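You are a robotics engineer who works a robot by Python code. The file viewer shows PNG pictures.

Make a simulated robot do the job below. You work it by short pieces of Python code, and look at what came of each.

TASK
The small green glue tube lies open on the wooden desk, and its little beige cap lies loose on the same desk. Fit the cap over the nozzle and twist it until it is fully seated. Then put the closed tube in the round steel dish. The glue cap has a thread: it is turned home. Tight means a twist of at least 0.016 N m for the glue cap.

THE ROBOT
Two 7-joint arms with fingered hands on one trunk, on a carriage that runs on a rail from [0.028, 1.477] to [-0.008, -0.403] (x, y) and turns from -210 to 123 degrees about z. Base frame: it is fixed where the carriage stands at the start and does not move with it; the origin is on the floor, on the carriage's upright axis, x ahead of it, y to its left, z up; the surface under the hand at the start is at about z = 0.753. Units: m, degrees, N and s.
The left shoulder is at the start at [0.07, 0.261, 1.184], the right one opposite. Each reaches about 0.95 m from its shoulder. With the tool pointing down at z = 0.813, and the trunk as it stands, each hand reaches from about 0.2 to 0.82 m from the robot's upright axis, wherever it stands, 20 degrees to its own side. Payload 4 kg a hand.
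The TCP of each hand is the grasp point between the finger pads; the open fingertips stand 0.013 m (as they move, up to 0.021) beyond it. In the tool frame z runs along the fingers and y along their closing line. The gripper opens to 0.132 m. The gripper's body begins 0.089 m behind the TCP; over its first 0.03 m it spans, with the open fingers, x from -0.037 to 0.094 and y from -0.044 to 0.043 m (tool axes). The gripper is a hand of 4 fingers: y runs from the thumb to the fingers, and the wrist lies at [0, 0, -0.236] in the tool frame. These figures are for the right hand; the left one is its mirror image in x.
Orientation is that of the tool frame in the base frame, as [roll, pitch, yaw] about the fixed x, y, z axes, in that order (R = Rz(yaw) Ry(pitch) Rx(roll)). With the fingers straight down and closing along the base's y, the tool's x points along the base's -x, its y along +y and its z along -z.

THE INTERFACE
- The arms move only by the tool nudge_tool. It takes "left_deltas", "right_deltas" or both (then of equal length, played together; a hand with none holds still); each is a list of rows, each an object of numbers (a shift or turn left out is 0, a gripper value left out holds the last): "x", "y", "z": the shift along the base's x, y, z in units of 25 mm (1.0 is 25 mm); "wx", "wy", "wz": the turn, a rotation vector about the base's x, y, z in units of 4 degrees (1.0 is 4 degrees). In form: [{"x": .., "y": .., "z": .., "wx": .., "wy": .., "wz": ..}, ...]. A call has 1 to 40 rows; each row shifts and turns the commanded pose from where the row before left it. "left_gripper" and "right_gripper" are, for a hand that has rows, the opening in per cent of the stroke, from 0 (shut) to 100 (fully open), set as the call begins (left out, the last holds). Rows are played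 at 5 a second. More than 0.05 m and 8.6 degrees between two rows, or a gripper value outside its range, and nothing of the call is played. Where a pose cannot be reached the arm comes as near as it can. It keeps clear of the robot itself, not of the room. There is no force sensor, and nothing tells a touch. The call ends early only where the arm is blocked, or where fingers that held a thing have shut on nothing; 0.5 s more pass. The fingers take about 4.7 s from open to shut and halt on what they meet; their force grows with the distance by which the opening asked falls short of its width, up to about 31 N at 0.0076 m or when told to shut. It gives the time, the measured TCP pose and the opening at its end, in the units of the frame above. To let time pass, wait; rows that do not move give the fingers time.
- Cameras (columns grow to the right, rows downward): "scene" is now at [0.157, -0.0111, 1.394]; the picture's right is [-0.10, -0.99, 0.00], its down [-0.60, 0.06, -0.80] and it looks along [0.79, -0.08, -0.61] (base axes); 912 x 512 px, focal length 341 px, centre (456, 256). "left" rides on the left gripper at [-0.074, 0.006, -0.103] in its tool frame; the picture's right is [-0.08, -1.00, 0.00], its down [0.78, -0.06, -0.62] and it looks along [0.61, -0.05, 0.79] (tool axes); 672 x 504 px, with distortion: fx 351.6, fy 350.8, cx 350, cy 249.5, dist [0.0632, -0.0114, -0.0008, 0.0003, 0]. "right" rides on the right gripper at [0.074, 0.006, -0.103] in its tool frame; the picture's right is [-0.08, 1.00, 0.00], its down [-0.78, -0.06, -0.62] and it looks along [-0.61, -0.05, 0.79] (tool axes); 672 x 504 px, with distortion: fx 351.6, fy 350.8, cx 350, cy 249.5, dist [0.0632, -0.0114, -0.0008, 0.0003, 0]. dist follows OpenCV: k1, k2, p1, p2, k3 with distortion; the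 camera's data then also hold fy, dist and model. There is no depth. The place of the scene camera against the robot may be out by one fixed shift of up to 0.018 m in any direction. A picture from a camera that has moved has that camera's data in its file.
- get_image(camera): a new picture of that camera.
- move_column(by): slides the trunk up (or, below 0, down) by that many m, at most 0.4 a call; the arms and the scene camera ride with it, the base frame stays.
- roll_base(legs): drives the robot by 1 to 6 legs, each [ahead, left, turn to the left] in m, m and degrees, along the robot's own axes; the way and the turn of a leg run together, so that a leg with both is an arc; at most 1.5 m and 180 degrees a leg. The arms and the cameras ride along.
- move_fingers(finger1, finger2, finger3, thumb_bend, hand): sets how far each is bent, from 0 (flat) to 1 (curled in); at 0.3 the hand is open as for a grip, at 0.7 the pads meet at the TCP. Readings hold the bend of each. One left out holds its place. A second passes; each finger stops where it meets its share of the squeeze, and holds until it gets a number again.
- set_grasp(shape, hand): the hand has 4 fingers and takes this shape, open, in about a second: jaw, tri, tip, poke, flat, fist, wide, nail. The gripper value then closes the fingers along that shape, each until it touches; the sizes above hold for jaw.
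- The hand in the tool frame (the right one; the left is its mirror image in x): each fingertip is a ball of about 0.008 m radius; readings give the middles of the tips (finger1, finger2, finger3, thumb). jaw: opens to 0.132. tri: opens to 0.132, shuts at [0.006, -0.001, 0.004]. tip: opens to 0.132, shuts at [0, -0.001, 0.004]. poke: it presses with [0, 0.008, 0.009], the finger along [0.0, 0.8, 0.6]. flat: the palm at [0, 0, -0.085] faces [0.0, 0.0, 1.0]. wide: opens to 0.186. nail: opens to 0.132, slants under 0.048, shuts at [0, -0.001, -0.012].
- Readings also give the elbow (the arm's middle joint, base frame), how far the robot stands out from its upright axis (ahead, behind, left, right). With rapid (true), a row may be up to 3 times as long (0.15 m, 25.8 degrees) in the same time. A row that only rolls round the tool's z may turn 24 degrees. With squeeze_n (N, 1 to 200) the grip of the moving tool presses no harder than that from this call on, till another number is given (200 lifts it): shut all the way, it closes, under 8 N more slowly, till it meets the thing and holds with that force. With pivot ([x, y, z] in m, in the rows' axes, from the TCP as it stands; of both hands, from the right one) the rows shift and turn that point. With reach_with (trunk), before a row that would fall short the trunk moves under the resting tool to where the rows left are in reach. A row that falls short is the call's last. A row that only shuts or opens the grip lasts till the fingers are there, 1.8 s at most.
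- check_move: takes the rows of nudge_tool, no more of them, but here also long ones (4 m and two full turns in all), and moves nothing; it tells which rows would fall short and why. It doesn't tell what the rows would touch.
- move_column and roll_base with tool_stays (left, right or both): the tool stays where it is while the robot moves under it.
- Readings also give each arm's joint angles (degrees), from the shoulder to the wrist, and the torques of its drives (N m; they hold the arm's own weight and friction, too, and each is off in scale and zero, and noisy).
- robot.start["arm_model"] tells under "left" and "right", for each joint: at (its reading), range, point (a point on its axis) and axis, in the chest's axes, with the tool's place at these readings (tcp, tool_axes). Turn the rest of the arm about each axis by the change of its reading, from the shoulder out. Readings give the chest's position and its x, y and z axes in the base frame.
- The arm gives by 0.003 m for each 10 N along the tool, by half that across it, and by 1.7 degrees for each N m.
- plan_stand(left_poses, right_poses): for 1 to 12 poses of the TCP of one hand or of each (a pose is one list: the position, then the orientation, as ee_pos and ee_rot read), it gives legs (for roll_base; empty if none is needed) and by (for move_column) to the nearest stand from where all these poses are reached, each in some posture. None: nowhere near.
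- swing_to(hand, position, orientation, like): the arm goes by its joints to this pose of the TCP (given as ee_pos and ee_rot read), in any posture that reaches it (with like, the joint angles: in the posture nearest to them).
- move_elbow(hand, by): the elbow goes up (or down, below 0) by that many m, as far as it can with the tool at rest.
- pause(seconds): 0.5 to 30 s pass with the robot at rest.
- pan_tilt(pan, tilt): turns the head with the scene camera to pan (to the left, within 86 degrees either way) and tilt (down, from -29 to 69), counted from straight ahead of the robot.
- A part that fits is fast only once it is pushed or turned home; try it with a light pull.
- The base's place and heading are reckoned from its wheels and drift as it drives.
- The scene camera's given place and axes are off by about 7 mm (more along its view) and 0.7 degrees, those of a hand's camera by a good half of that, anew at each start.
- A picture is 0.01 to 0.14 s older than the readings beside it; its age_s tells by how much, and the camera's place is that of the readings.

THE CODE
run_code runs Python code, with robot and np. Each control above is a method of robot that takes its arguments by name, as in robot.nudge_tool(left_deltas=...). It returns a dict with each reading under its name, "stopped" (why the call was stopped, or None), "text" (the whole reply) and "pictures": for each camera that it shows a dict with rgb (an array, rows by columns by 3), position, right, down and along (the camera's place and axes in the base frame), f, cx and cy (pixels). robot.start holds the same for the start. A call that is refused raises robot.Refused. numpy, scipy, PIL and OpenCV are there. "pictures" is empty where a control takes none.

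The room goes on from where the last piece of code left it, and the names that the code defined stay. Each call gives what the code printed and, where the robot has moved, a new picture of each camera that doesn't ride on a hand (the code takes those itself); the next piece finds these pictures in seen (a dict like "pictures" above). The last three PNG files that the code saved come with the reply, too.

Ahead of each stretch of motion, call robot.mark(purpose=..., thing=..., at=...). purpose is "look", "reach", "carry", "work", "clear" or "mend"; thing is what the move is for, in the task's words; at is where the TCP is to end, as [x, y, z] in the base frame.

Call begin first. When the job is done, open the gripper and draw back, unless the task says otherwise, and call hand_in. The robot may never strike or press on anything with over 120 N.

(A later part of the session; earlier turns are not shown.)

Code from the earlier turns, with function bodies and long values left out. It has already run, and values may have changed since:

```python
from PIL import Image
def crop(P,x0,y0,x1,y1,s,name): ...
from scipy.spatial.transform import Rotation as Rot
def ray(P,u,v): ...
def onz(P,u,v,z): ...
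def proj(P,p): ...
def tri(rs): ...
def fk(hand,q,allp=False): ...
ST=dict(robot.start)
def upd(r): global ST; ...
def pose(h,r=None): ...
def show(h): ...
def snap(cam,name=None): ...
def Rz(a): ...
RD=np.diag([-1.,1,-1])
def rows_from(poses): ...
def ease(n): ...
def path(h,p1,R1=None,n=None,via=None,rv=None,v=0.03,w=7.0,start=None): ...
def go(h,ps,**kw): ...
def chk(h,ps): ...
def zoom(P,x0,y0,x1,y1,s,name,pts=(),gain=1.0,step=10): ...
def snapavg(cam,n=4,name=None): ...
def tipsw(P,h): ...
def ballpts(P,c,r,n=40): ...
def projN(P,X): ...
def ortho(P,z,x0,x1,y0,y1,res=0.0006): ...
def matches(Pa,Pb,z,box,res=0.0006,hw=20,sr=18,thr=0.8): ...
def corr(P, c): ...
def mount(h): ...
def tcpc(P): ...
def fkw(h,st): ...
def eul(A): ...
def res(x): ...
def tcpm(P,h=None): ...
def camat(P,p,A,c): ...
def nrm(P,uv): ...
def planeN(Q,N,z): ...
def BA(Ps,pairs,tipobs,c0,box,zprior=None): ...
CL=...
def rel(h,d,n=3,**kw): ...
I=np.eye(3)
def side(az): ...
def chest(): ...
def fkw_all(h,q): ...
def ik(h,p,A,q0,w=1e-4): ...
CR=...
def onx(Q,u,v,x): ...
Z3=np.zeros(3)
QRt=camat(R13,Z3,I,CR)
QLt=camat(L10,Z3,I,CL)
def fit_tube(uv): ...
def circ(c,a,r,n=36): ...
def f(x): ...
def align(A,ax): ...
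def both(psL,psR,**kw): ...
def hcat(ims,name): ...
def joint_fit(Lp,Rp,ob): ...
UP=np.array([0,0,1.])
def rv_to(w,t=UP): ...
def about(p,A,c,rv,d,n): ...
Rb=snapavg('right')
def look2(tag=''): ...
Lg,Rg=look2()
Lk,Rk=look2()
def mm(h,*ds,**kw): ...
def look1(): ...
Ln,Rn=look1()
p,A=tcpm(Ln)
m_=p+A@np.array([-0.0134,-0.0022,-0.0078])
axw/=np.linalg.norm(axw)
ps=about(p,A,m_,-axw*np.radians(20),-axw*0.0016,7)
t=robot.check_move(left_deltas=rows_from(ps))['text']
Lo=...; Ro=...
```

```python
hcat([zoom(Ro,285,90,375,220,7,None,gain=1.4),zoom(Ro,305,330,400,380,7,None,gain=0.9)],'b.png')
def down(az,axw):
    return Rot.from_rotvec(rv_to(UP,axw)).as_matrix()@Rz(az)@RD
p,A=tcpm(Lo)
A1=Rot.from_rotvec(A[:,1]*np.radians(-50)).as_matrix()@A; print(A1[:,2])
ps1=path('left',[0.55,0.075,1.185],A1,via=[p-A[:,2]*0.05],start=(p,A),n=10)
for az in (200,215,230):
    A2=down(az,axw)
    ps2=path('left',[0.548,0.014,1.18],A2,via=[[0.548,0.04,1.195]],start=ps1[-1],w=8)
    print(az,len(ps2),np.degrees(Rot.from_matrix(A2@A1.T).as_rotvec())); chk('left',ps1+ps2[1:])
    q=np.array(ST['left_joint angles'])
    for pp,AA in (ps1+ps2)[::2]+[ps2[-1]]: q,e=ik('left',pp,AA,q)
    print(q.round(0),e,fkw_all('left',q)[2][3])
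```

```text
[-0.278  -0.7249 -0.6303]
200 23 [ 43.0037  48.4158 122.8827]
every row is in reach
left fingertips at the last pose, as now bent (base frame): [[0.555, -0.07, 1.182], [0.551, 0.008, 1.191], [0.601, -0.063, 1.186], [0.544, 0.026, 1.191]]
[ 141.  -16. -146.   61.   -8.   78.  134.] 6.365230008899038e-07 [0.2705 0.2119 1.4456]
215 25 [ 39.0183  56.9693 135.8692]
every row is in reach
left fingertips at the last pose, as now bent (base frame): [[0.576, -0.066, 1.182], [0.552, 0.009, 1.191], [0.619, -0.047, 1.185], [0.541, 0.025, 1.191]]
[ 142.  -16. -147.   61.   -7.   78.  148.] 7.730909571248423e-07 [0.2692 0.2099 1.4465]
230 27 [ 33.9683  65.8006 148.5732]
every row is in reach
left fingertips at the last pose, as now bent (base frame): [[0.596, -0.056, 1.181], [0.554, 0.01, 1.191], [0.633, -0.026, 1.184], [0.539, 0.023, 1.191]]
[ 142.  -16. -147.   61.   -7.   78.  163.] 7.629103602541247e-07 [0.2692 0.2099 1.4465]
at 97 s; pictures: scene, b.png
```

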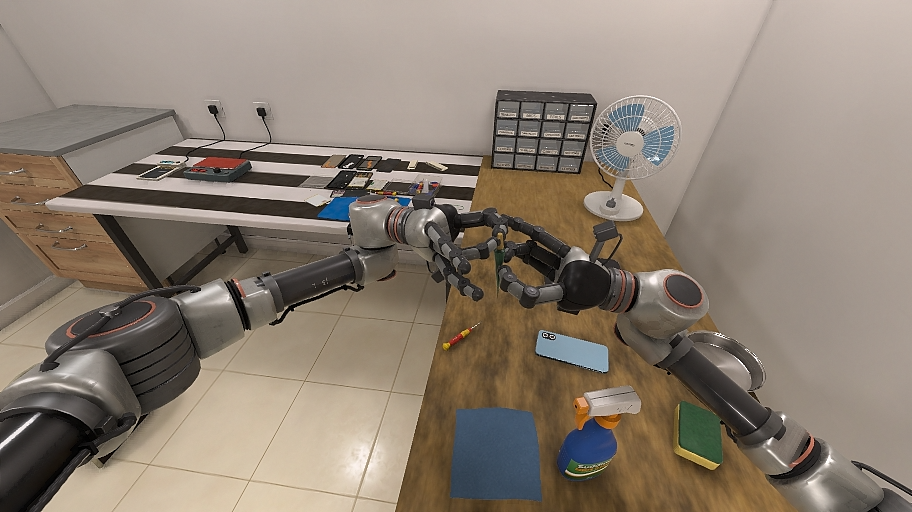

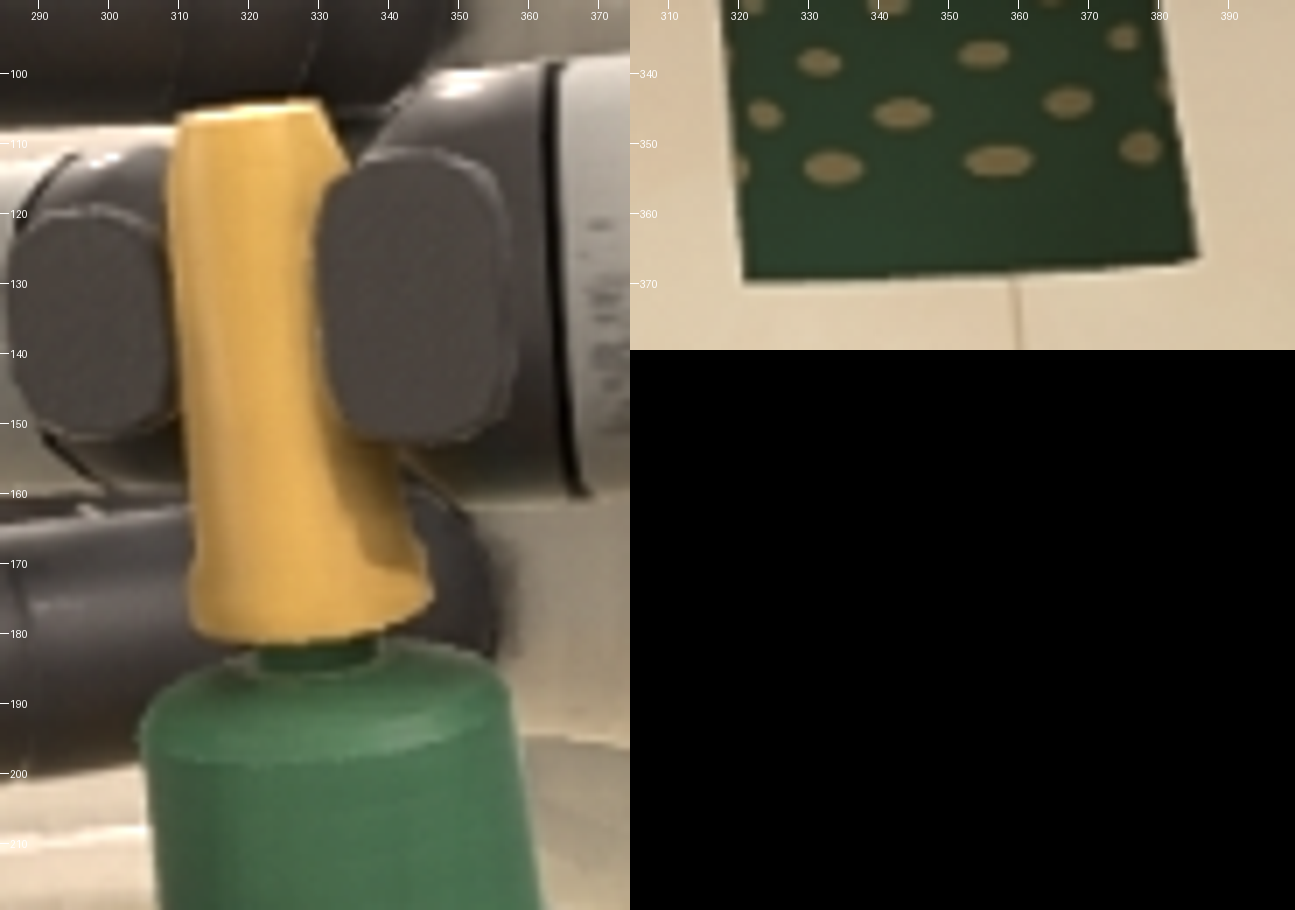

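```python
robot.mark(purpose='clear',thing='glue cap',at=[0.55,0.075,1.185])
r=upd(robot.nudge_tool(left_deltas=[{}],left_gripper=18)); show('left')
Rp_=snapavg('right',name='r.png')
hcat([zoom(Rp_,285,90,375,220,7,None,gain=1.4),zoom(Rp_,305,330,400,380,7,None,gain=0.9)],'b.png')
```

```text
left [0.5412, 0.0085, 1.139] [-16.1, -78.6, 82.4] open 0.0231 q [75.0, 11.5, -89.3, 62.8, 1.2, 77.3, -14.8] elbow [0.3487, 0.3985, 1.0896]
at 98 s; pictures: scene, r.png, b.png
```

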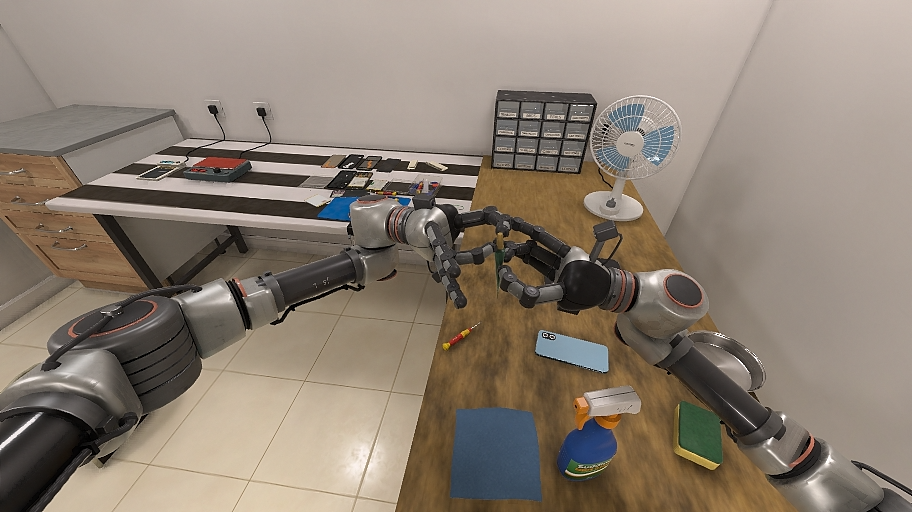

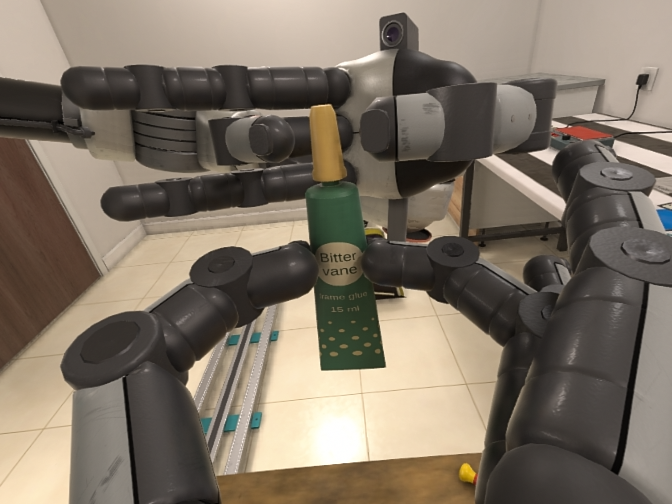

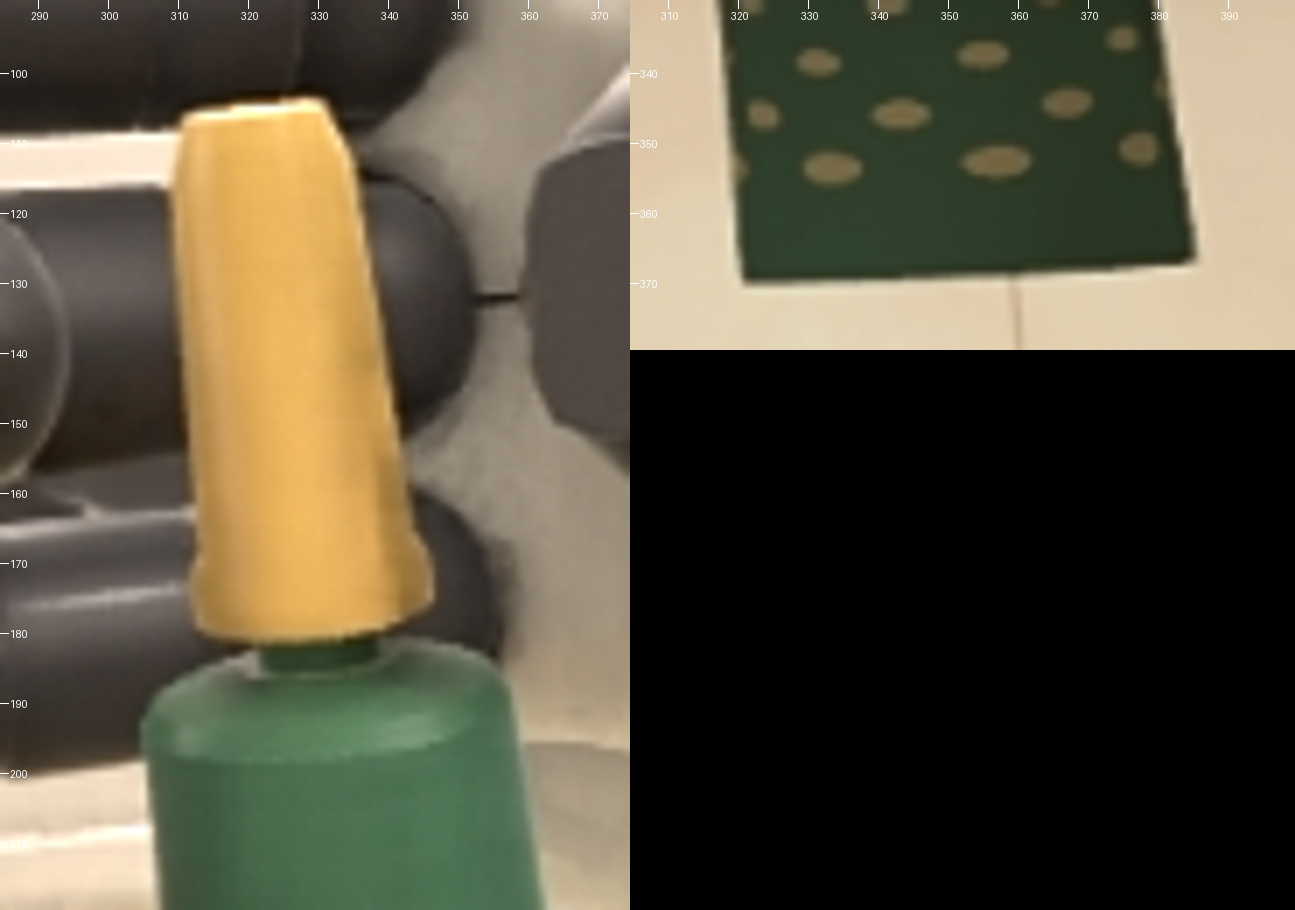

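```python
Lp_=snapavg('left')
tn,tB=fit_tube([(320.5,370.2),(385.5,367.2),(328.2,165.8),(324.2,132.5)])
pr,Ar=tcpm(Rp_); axw=Ar@tB[:,0]; print('axis',axw)
pl,Al=tcpm(Lo); mouth=pl+Al@np.array([-0.0134,-0.0019,-0.0078]); ctop=mouth+axw*0.0213; print(mouth,ctop,projN(camat(Rp_,pr,Ar,CR),[mouth,ctop]))
go('left',ps1)
robot.mark(purpose='reach',thing='glue cap',at=[float(v) for v in mouth+axw*0.017])
r=upd(robot.set_grasp(shape='jaw',hand='left'))
A2=down(210,axw)
ps2=path('left',ctop+axw*0.028,A2,via=[ctop+[0,0.02,0.05]],w=8)
t=robot.check_move(left_deltas=rows_from(ps2))['text']; print(len(ps2),t)
if t.startswith('every'):
    go('left',ps2,left_gripper=19)
    Lq=snapavg('left',name='l.png'); Rq=snapavg('right',name='r.png'); print(ST['left_fingertips'])
```

```text
neck top [ 0.0301 -0.003   0.0037] rot [ -1.0061 -11.5916  -1.3539] res [-0.4 -0.1  0.4 -0.   0.  -0.2 -0.   0.2]
axis [-0.0054  0.0538  0.9985]
[0.5464 0.0125 1.1243] [0.5463 0.0137 1.1456] [[326.1352 178.3656]
 [317.1376 107.6443]]
left [0.5502, 0.0778, 1.1858] [-175.3, -50.7, -117.4] open 0.0231 q [106.4, 16.0, -104.5, 61.5, -20.8, 82.5, 1.0] elbow [0.3358, 0.421, 1.2797]
25 every row is in reach
left fingertips at the last pose, as now bent (base frame): [[0.563, -0.064, 1.172], [0.581, -0.049, 1.17], [0.603, -0.041, 1.171], [0.509, 0.076, 1.165]]
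left [0.5451, 0.0123, 1.1736] [177.2, 1.1, 29.8] open 0.0252 q [134.0, -9.7, -130.9, 59.1, -25.8, 80.7, 153.1] elbow [0.2999, 0.249, 1.4208]
[[-0.0232, 0.0216, 0.0047], [0.0002, 0.021, 0.005], [0.0231, 0.0196, 0.0055], [0.0, -0.022, 0.0031]]
at 107 s; pictures: scene, l.png, r.png
```

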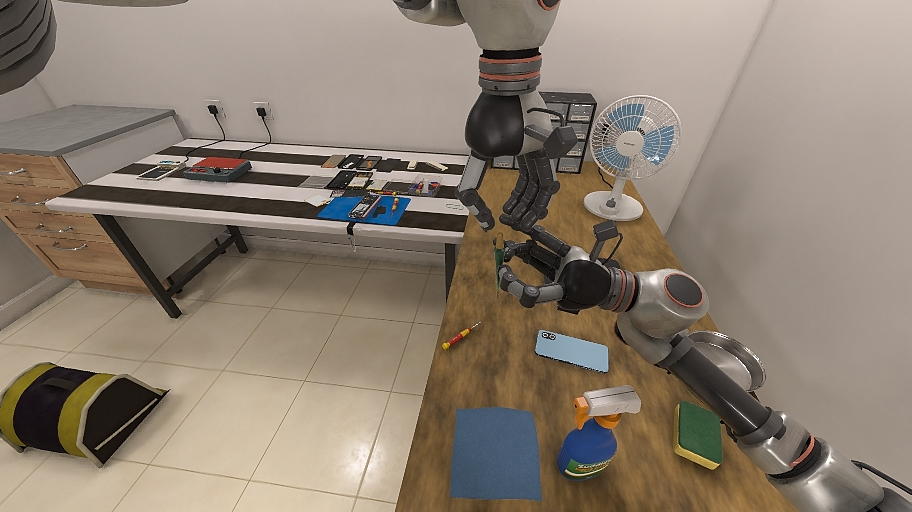

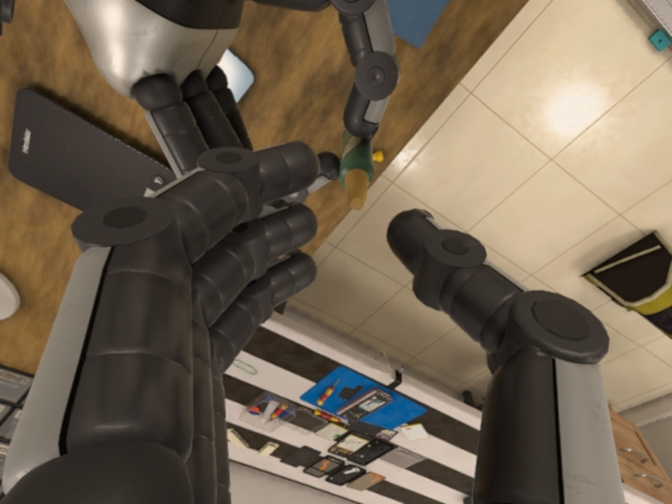

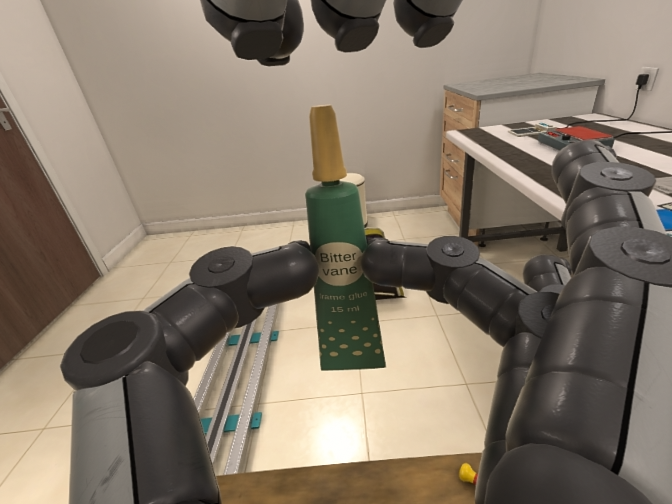

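```python
QLq=camat(Lq,*tcpm(Lq),CL); QRq=camat(Rq,*tcpm(Rq),CR); pl,Al=tcpm(Lq)
hcat([zoom(Lq,330,150,385,220,12,None,gain=1.6,step=5),zoom(Rq,290,90,360,195,8,None,gain=1.4,step=5)],'a.png')
zoom(Rq,190,0,480,130,5,'b.png',gain=1.8,pts=sum([ballpts(QRq,pl+Al@np.array(f),rr) for f,rr in zip(ST['left_fingertips'],(.008,.008,.008,.0093))],[]))
```

```text
at 107 s; pictures: a.png, b.png
```

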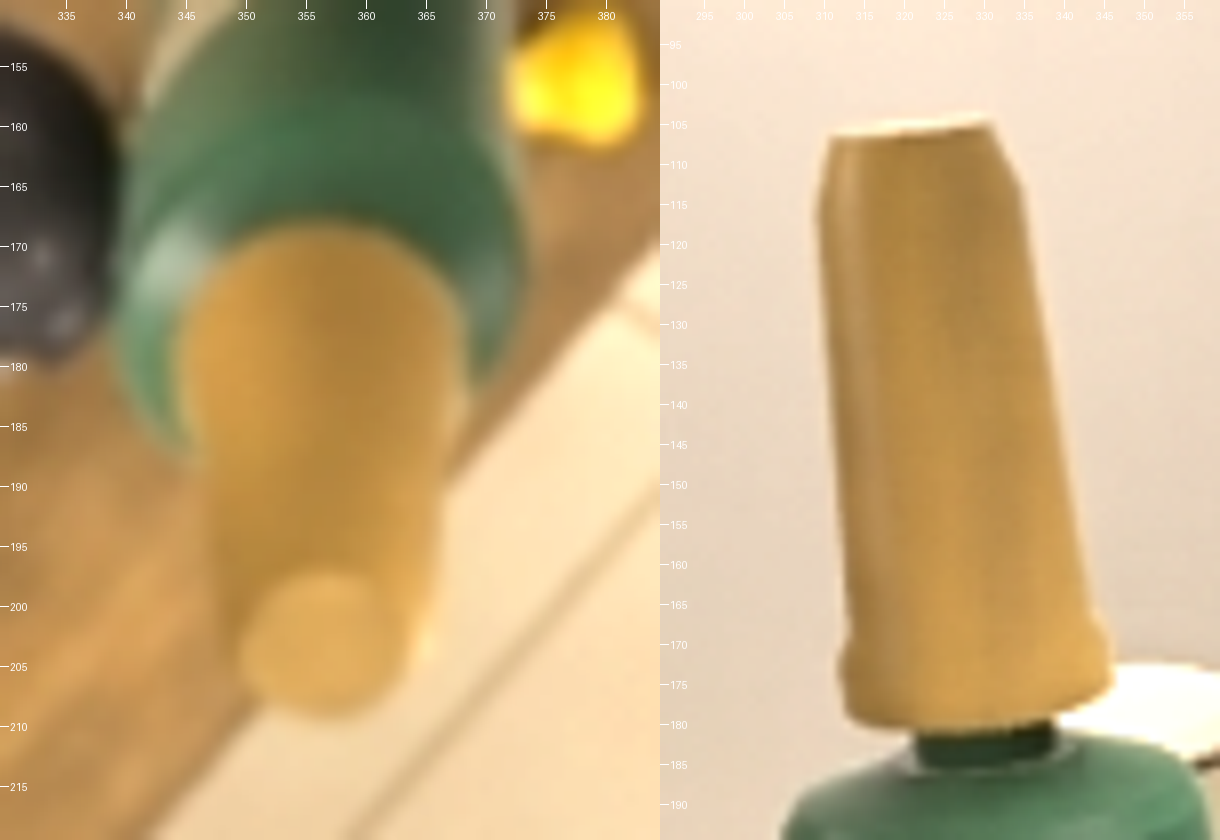

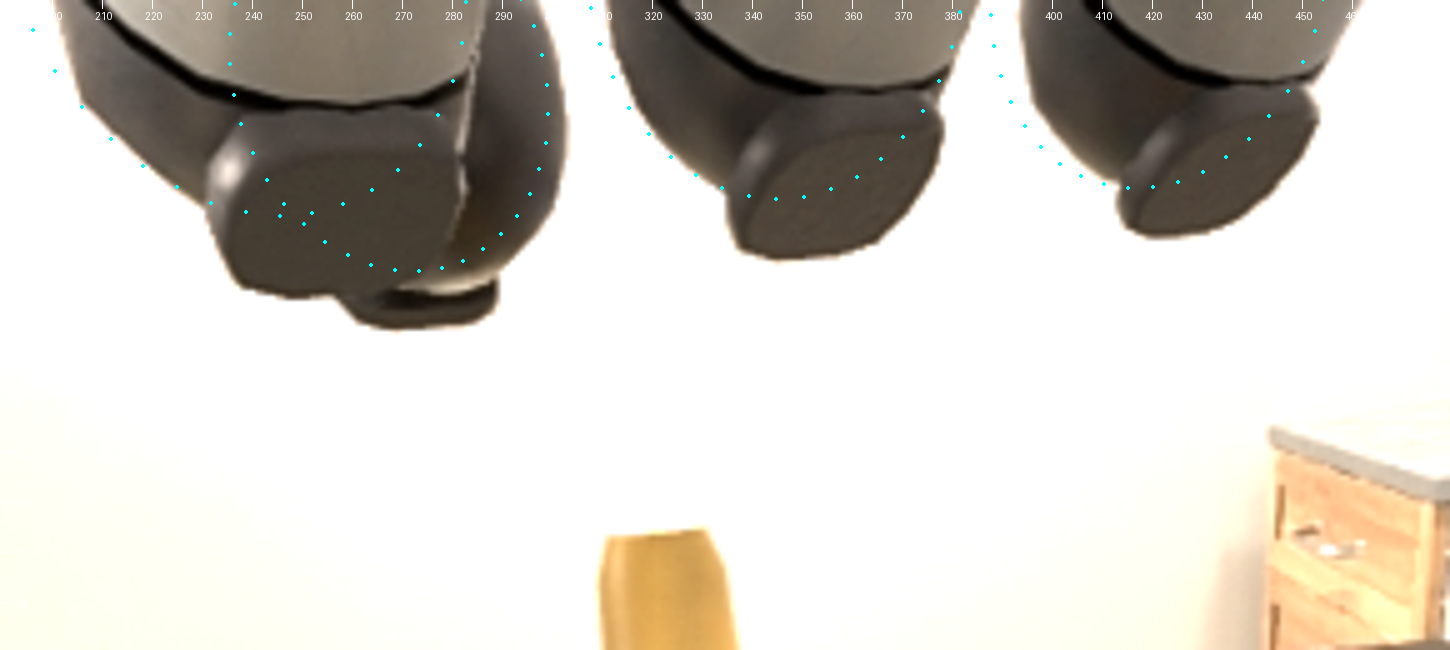

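```python
ct,e1=tri([ray(QLq,356.7,203.2),ray(QRq,320.5,105.3)]); cmo,e2=tri([ray(QLq,356.3,177.8),ray(QRq,329.2,176.8)])
print(ct,e1,cmo,e2,(ct-cmo)/np.linalg.norm(ct-cmo),np.linalg.norm(ct-cmo),'in tool',Al.T@(ct-pl),Al.T@(cmo-pl))
pin=cmo+(ct-cmo)*0.6
pg=pin-Al@np.array([0,0,0.0045]); print(pg,pg-pl)
ps=path('left',pg,Al,n=8,start=(pl,Al),via=[pg+axw*0.022])
go('left',ps)
def look3():
    Lp=snapavg('left'); Rp=snapavg('right')
    hcat([zoom(Lp,300,170,410,280,6,None,gain=1.8),zoom(Rp,270,85,390,215,6,None,gain=1.5)],'a.png')
    print(tcpm(Lp)[0],tcpm(Rp)[0],ST['left_joint torques'],ST['right_joint torques'],ST['left_opening'],ST['right_opening'],ST['t']); print(ST['left_fingertips'],ST['right_fingertips'][1::2])
    return Lp,Rp
Lr,Rr=look3(); Image.fromarray(Rr['rgb']).save('r.png')
print('expected top/mouth px',projN(QLt,[[0,0,-0.0042],[0,0,0.0173]]))
```

```text
[0.5466 0.0142 1.1452] [np.float64(0.00037233978660031506), np.float64(0.00037233978660027164)] [0.5464 0.0128 1.1237] [np.float64(0.000674912577250373), np.float64(0.0006749125772504964)] [0.0087 0.0685 0.9976] 0.021634066517704654 in tool [ 0.003  -0.002   0.0275] [ 0.0025 -0.0018  0.0491]
[0.5465 0.0139 1.1411] [ 0.0017  0.0014 -0.0318]
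left [0.5481, 0.014, 1.1395] [177.3, 1.1, 29.7] open 0.0252 q [132.1, -9.2, -131.5, 62.2, -27.4, 76.6, 154.0] elbow [0.3047, 0.2561, 1.4112]
[0.548  0.0142 1.1397] [0.55   0.0123 1.0979] [20.78, 7.92, 4.16, -5.37, 0.94, 0.0, 0.09] [9.26, 7.26, 8.32, 5.7, 0.46, -0.2, -0.11] 0.0252 0.0124 108.8
[[-0.0232, 0.0216, 0.0047], [0.0002, 0.021, 0.005], [0.0231, 0.0196, 0.0055], [0.0, -0.022, 0.0031]] [[0.0008, 0.0128, -0.0099], [-0.0003, -0.0196, -0.0122]]
expected top/mouth px [[352.0713 243.5561]
 [352.1521 210.5354]]
at 109 s; pictures: scene, a.png, r.png
```

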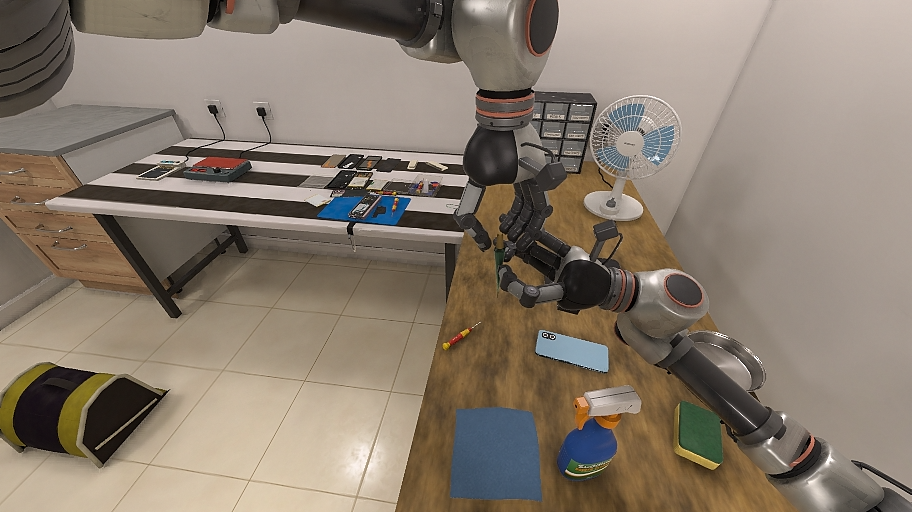

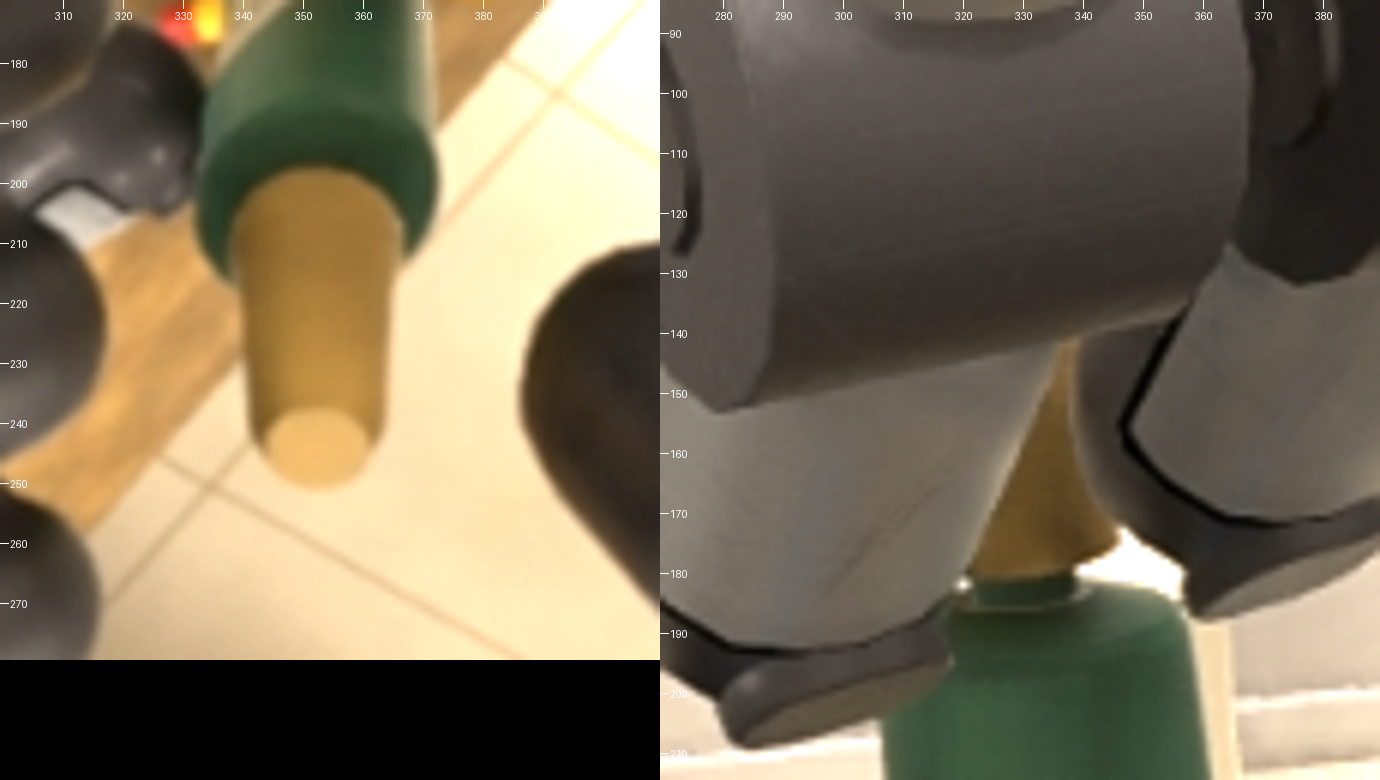

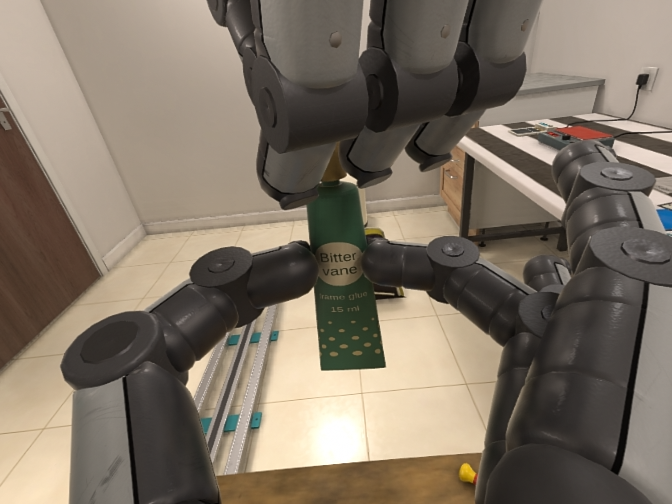

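```python
robot.mark(purpose='work',thing='twist the glue cap home',at=[float(v) for v in pg])
go('left',[(Z3,I)]+[(np.array([-0.7,-0.3,0.9])*1e-3,I)]*6,left_gripper=0,squeeze_n=7)
Ls,Rs=look3(); Image.fromarray(Rs['rgb']).save('r.png')
```

```text
left [0.5467, 0.0143, 1.1412] [177.3, 1.1, 29.7] open 0.0017 q [132.3, -9.2, -131.4, 62.5, -27.4, 76.5, 154.1] elbow [0.3018, 0.2579, 1.4136]
[0.5462 0.0141 1.1405] [0.5499 0.0123 1.0979] [20.86, 7.48, 4.46, -5.67, 0.85, -0.18, 0.06] [9.7, 7.26, 7.8, 6.0, 0.47, -0.12, -0.16] 0.0017 0.0124 110.5
[[-0.0228, 0.0057, 0.004], [-0.0005, 0.012, 0.0063], [0.0224, 0.0026, 0.0049], [-0.0005, -0.0109, 0.003]] [[0.0008, 0.0128, -0.0099], [-0.0003, -0.0196, -0.0122]]
at 110 s; pictures: scene, a.png, r.png
```

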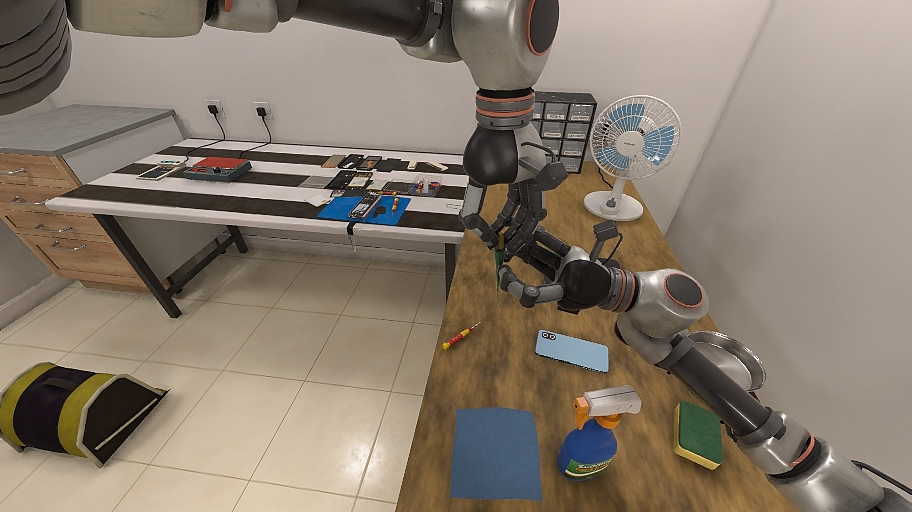

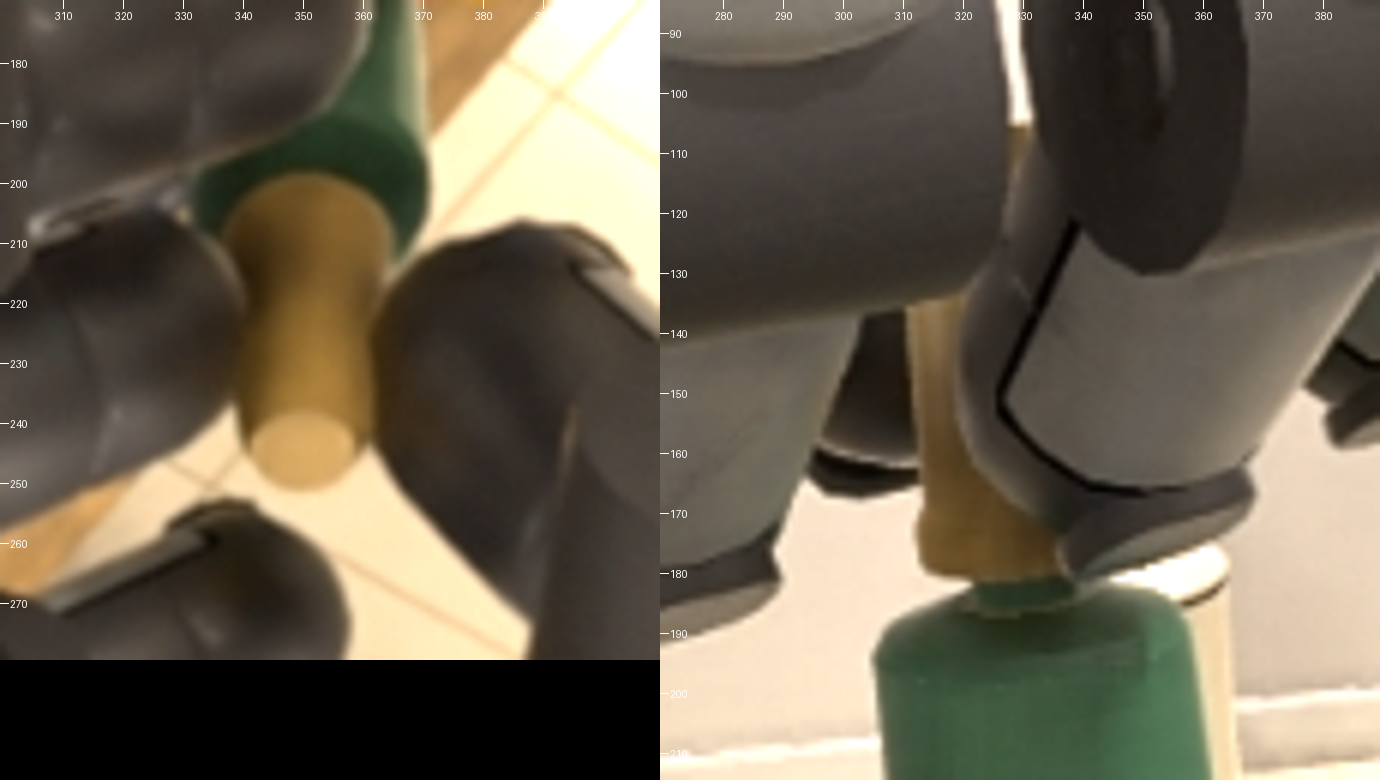

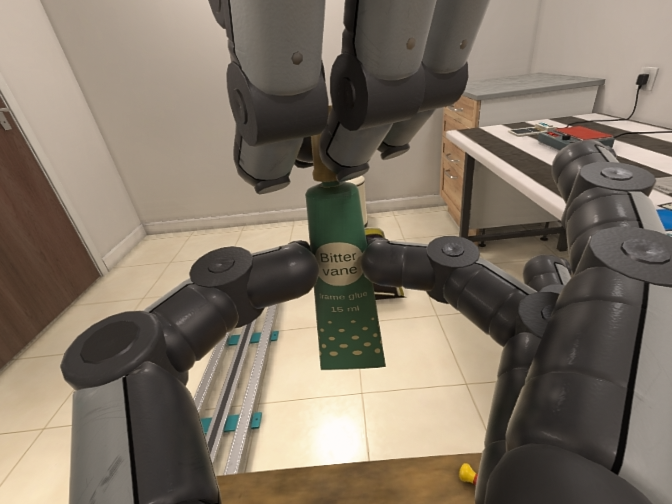

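```python
def tailc(P):
    im=P['rgb'].astype(float); g=im[...,0]
    def edge(v,thr):
        i=np.argmax(v>thr); return i-1+(thr-v[i-1])/(v[i]-v[i-1])
    gm=(im[...,1]>im[...,0]*1.15)[300:400,280:430]; ys,xs=np.nonzero(gm); yb=int(np.percentile(ys,97))+300; xc=int(np.mean(xs[ys>yb-300-10]))+280
    ins=np.median(g[yb-7:yb-3,xc-10:xc+10]); out=np.median(g[yb+8:yb+14,xc-20:xc+20]); thr=(ins+out)/2
    X=np.arange(xc-22,xc+23); b=np.polyfit(X,[yb-7+edge(g[yb-7:yb+20,x],thr) for x in X],1)
    Y=np.arange(yb-8,yb-3); l=np.mean([xc-edge(g[y,xc:xc-60:-1],thr) for y in Y]); r=np.mean([xc+edge(g[y,xc:xc+60],thr) for y in Y])
    l+=0.07*(np.polyval(b,l)-Y.mean()); r+=0.14*(np.polyval(b,r)-Y.mean())
    return [(l,np.polyval(b,l)),(r,np.polyval(b,r))]
def roll_of(P):
    c=tailc(P); n=tB[:,0]; t0=tn-n*0.0875; W=[]
    for u,v in c:
        o,d=ray(QRt,u,v); W.append(o+d*((t0-o)@n)/(d@n))
    w=W[1]-W[0]; return np.round(c,1).tolist(),round(float(np.degrees(np.arctan2(w@tB[:,2],w@tB[:,1]))),1)
for Pp in (Rb,Rg,Rk,Rq,Rs): print(roll_of(Pp))
TURN=0
def twist(deg,dz,step=8.2,**kw):
    global TURN
    p,A=pose('left'); A=Rot.from_matrix([A,fkw('left',ST)[1]]).mean().as_matrix(); c=p+A@np.array([0,0.0007,0.0045]); n=int(np.ceil(abs(deg)/step))
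    ps=[(c+Rot.from_rotvec(-axw*np.radians(deg)*s).as_matrix()@(p-c)-axw*dz*1e-3*s,Rot.from_rotvec(-axw*np.radians(deg)*s).as_matrix()@A) for s in np.linspace(0,1,n+1)]
    go('left',ps,**kw); TURN+=deg
    Lp,Rp=look3(); Image.fromarray(Rp['rgb']).save('r.png')
    try: print('turn',TURN,'tube roll',roll_of(Rp))
    except Exception as ex: print(ex)
    return Lp,Rp
Lt,Rt=twist(90,0.6)
```

```text
([[318.3, 365.0], [382.7, 364.2]], -2.6)
([[319.6, 371.5], [385.3, 368.3]], 0.2)
([[321.6, 368.1], [386.4, 364.2]], 1.1)
([[320.4, 370.3], [385.7, 367.8]], -0.5)
([[320.3, 369.8], [385.4, 367.2]], -0.4)
left [0.5465, 0.0139, 1.1414] [178.5, -2.5, -60.3] open 0.0015 q [122.0, -5.4, -113.0, 58.5, -47.4, 85.3, 72.6] elbow [0.3314, 0.2786, 1.3716]
[0.5466 0.0142 1.1404] [0.5497 0.0124 1.0977] [22.75, 5.3, 5.63, -4.32, 1.06, 0.2, 0.04] [8.75, 6.99, 8.62, 5.47, 0.41, -0.43, -0.15] 0.0015 0.0124 113.2
[[-0.0226, 0.0033, 0.0037], [0.0, 0.0118, 0.0053], [0.023, 0.0005, 0.0032], [0.0003, -0.0099, 0.0031]] [[0.0008, 0.0128, -0.0099], [-0.0003, -0.0196, -0.0122]]
turn 90 tube roll ([[322.4, 369.8], [387.2, 366.3]], 0.7)
at 113 s; pictures: scene, a.png, r.png
```

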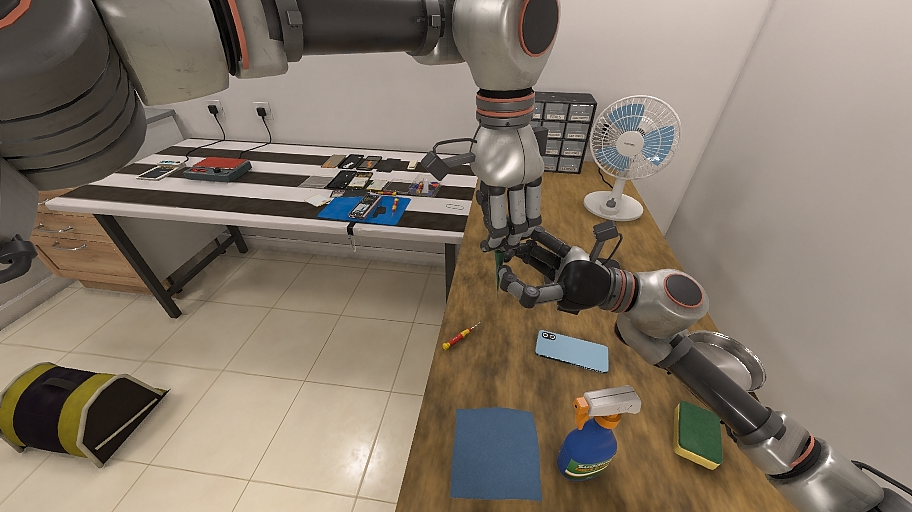

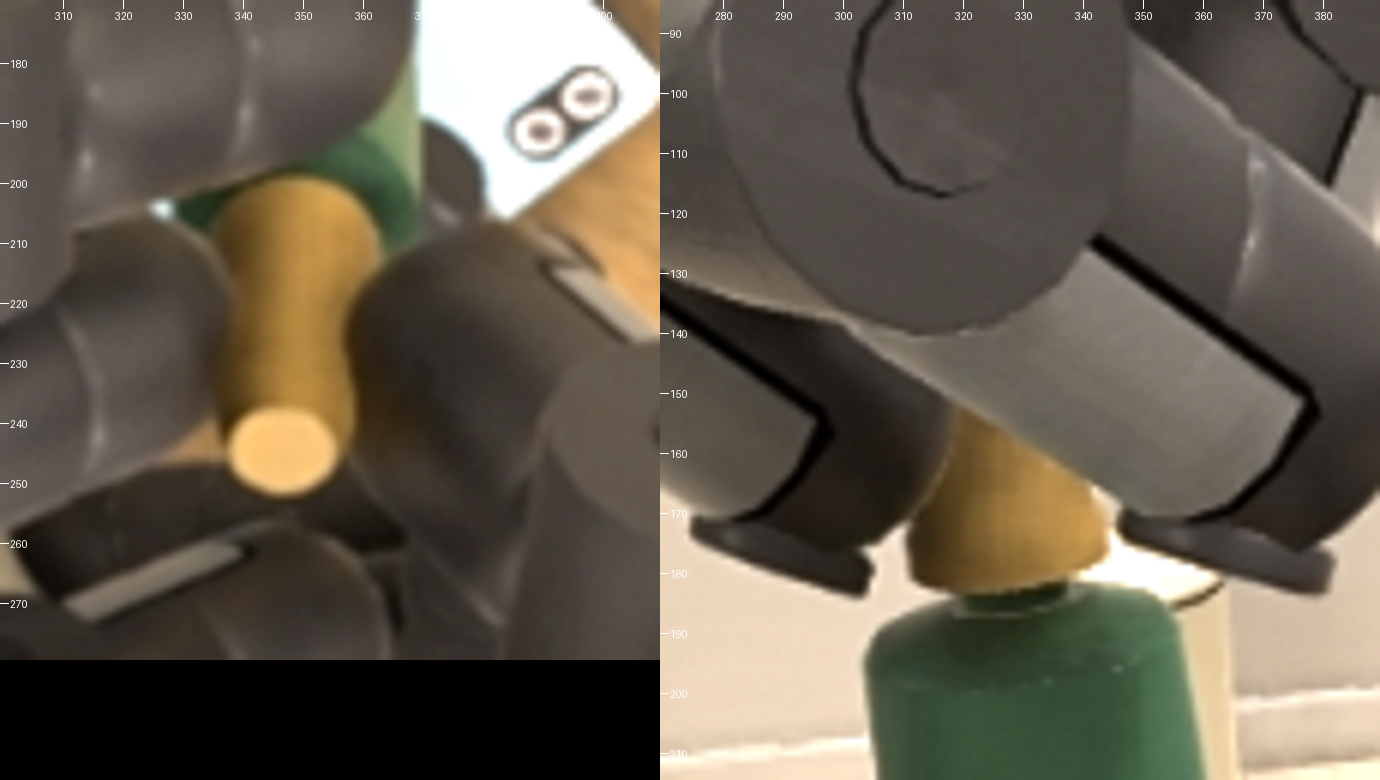

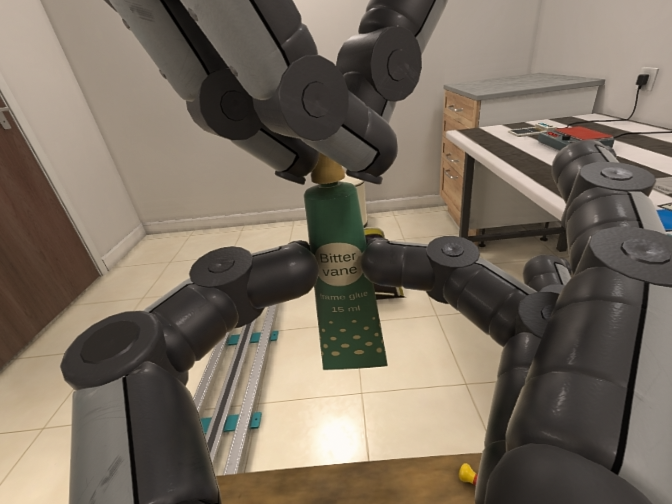

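```python
Lu,Ru=twist(90,0.5)
```

```text
left [0.5474, 0.0129, 1.1406] [-177.2, -1.1, -150.0] open 0.0015 q [116.4, -4.5, -102.2, 57.5, -58.7, 90.4, -13.4] elbow [0.3466, 0.2886, 1.3419]
[0.5467 0.0127 1.1399] [0.55   0.0124 1.0979] [23.22, 5.73, 7.15, -3.37, 0.78, -0.27, 0.03] [8.41, 7.49, 7.78, 5.76, 0.48, 0.1, -0.24] 0.0015 0.0124 115.8
[[-0.0226, 0.0033, 0.0037], [0.0, 0.0118, 0.0053], [0.023, 0.0005, 0.0032], [0.0003, -0.0099, 0.0031]] [[0.0008, 0.0128, -0.0099], [-0.0003, -0.0196, -0.0122]]
turn 180 tube roll ([[321.1, 371.6], [386.5, 368.5]], 0.1)
at 116 s; pictures: scene, a.png, r.png
```

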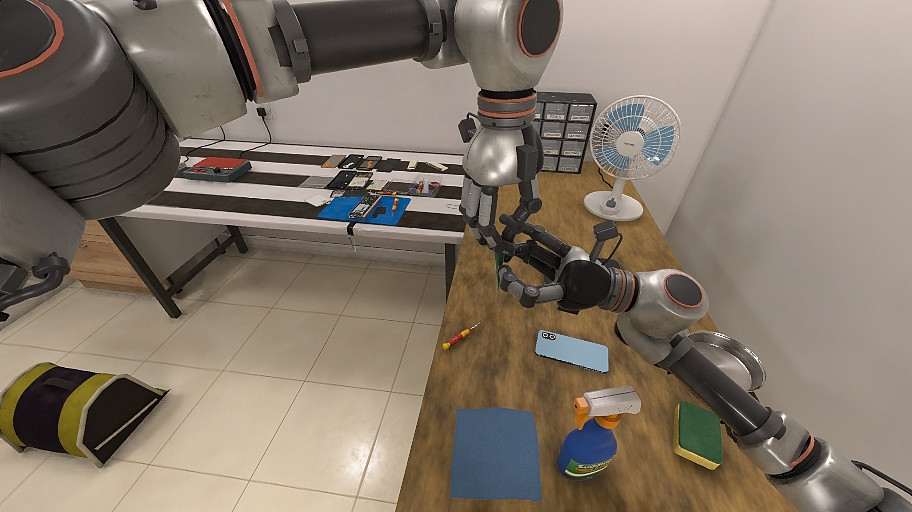

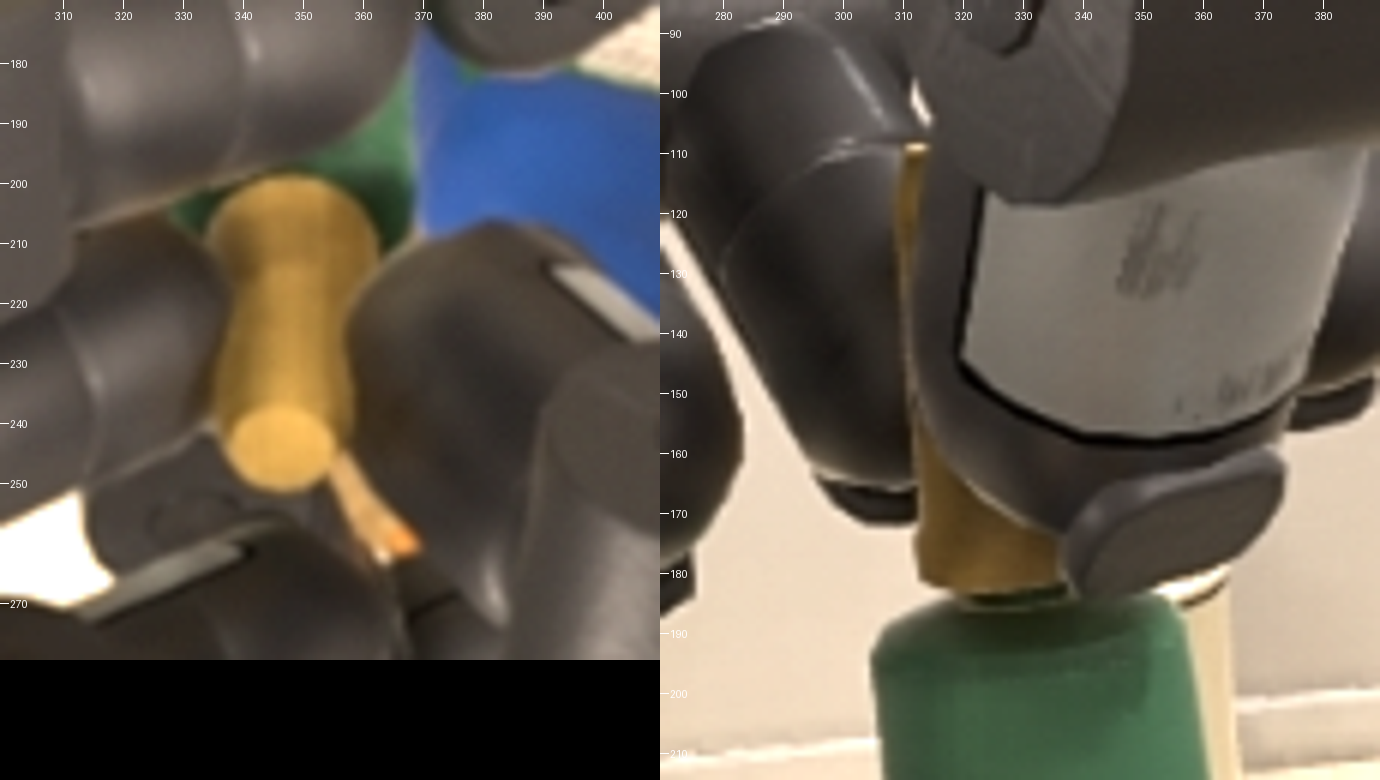

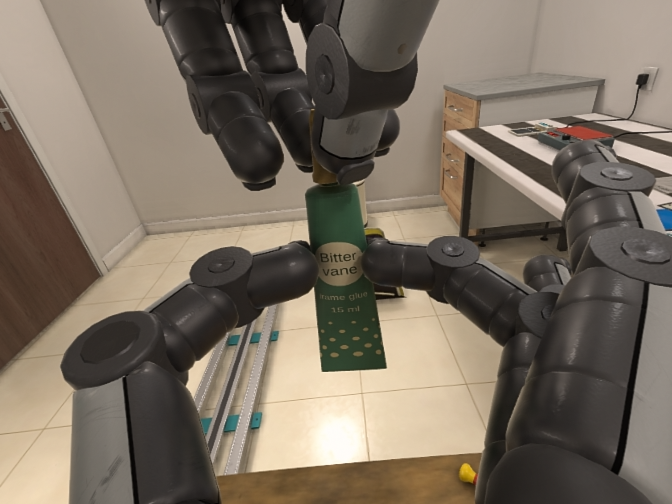

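```python
Lv,Rv=twist(75,0.35)
```

```text
left [0.5463, 0.0116, 1.1419] [-178.0, 2.2, 134.9] open 0.0 q [112.8, -4.4, -95.3, 56.6, -65.3, 94.5, -87.1] elbow [0.3533, 0.2926, 1.3236]
[0.5464 0.0122 1.1414] [0.5505 0.0122 1.0982] [23.27, 4.58, 7.61, -3.08, 0.87, -0.21, 0.01] [9.08, 7.4, 7.03, 6.17, 0.26, 0.1, -0.12] 0.0 0.0124 118.1
[[-0.0226, 0.0033, 0.0037], [0.0001, 0.0114, 0.0062], [0.0229, -0.0002, 0.0035], [-0.0006, -0.0115, 0.0043]] [[0.0008, 0.0128, -0.0099], [-0.0003, -0.0196, -0.0122]]
turn 255 tube roll ([[320.7, 369.5], [385.8, 366.7]], -0.3)
at 118 s; pictures: scene, a.png, r.png
```

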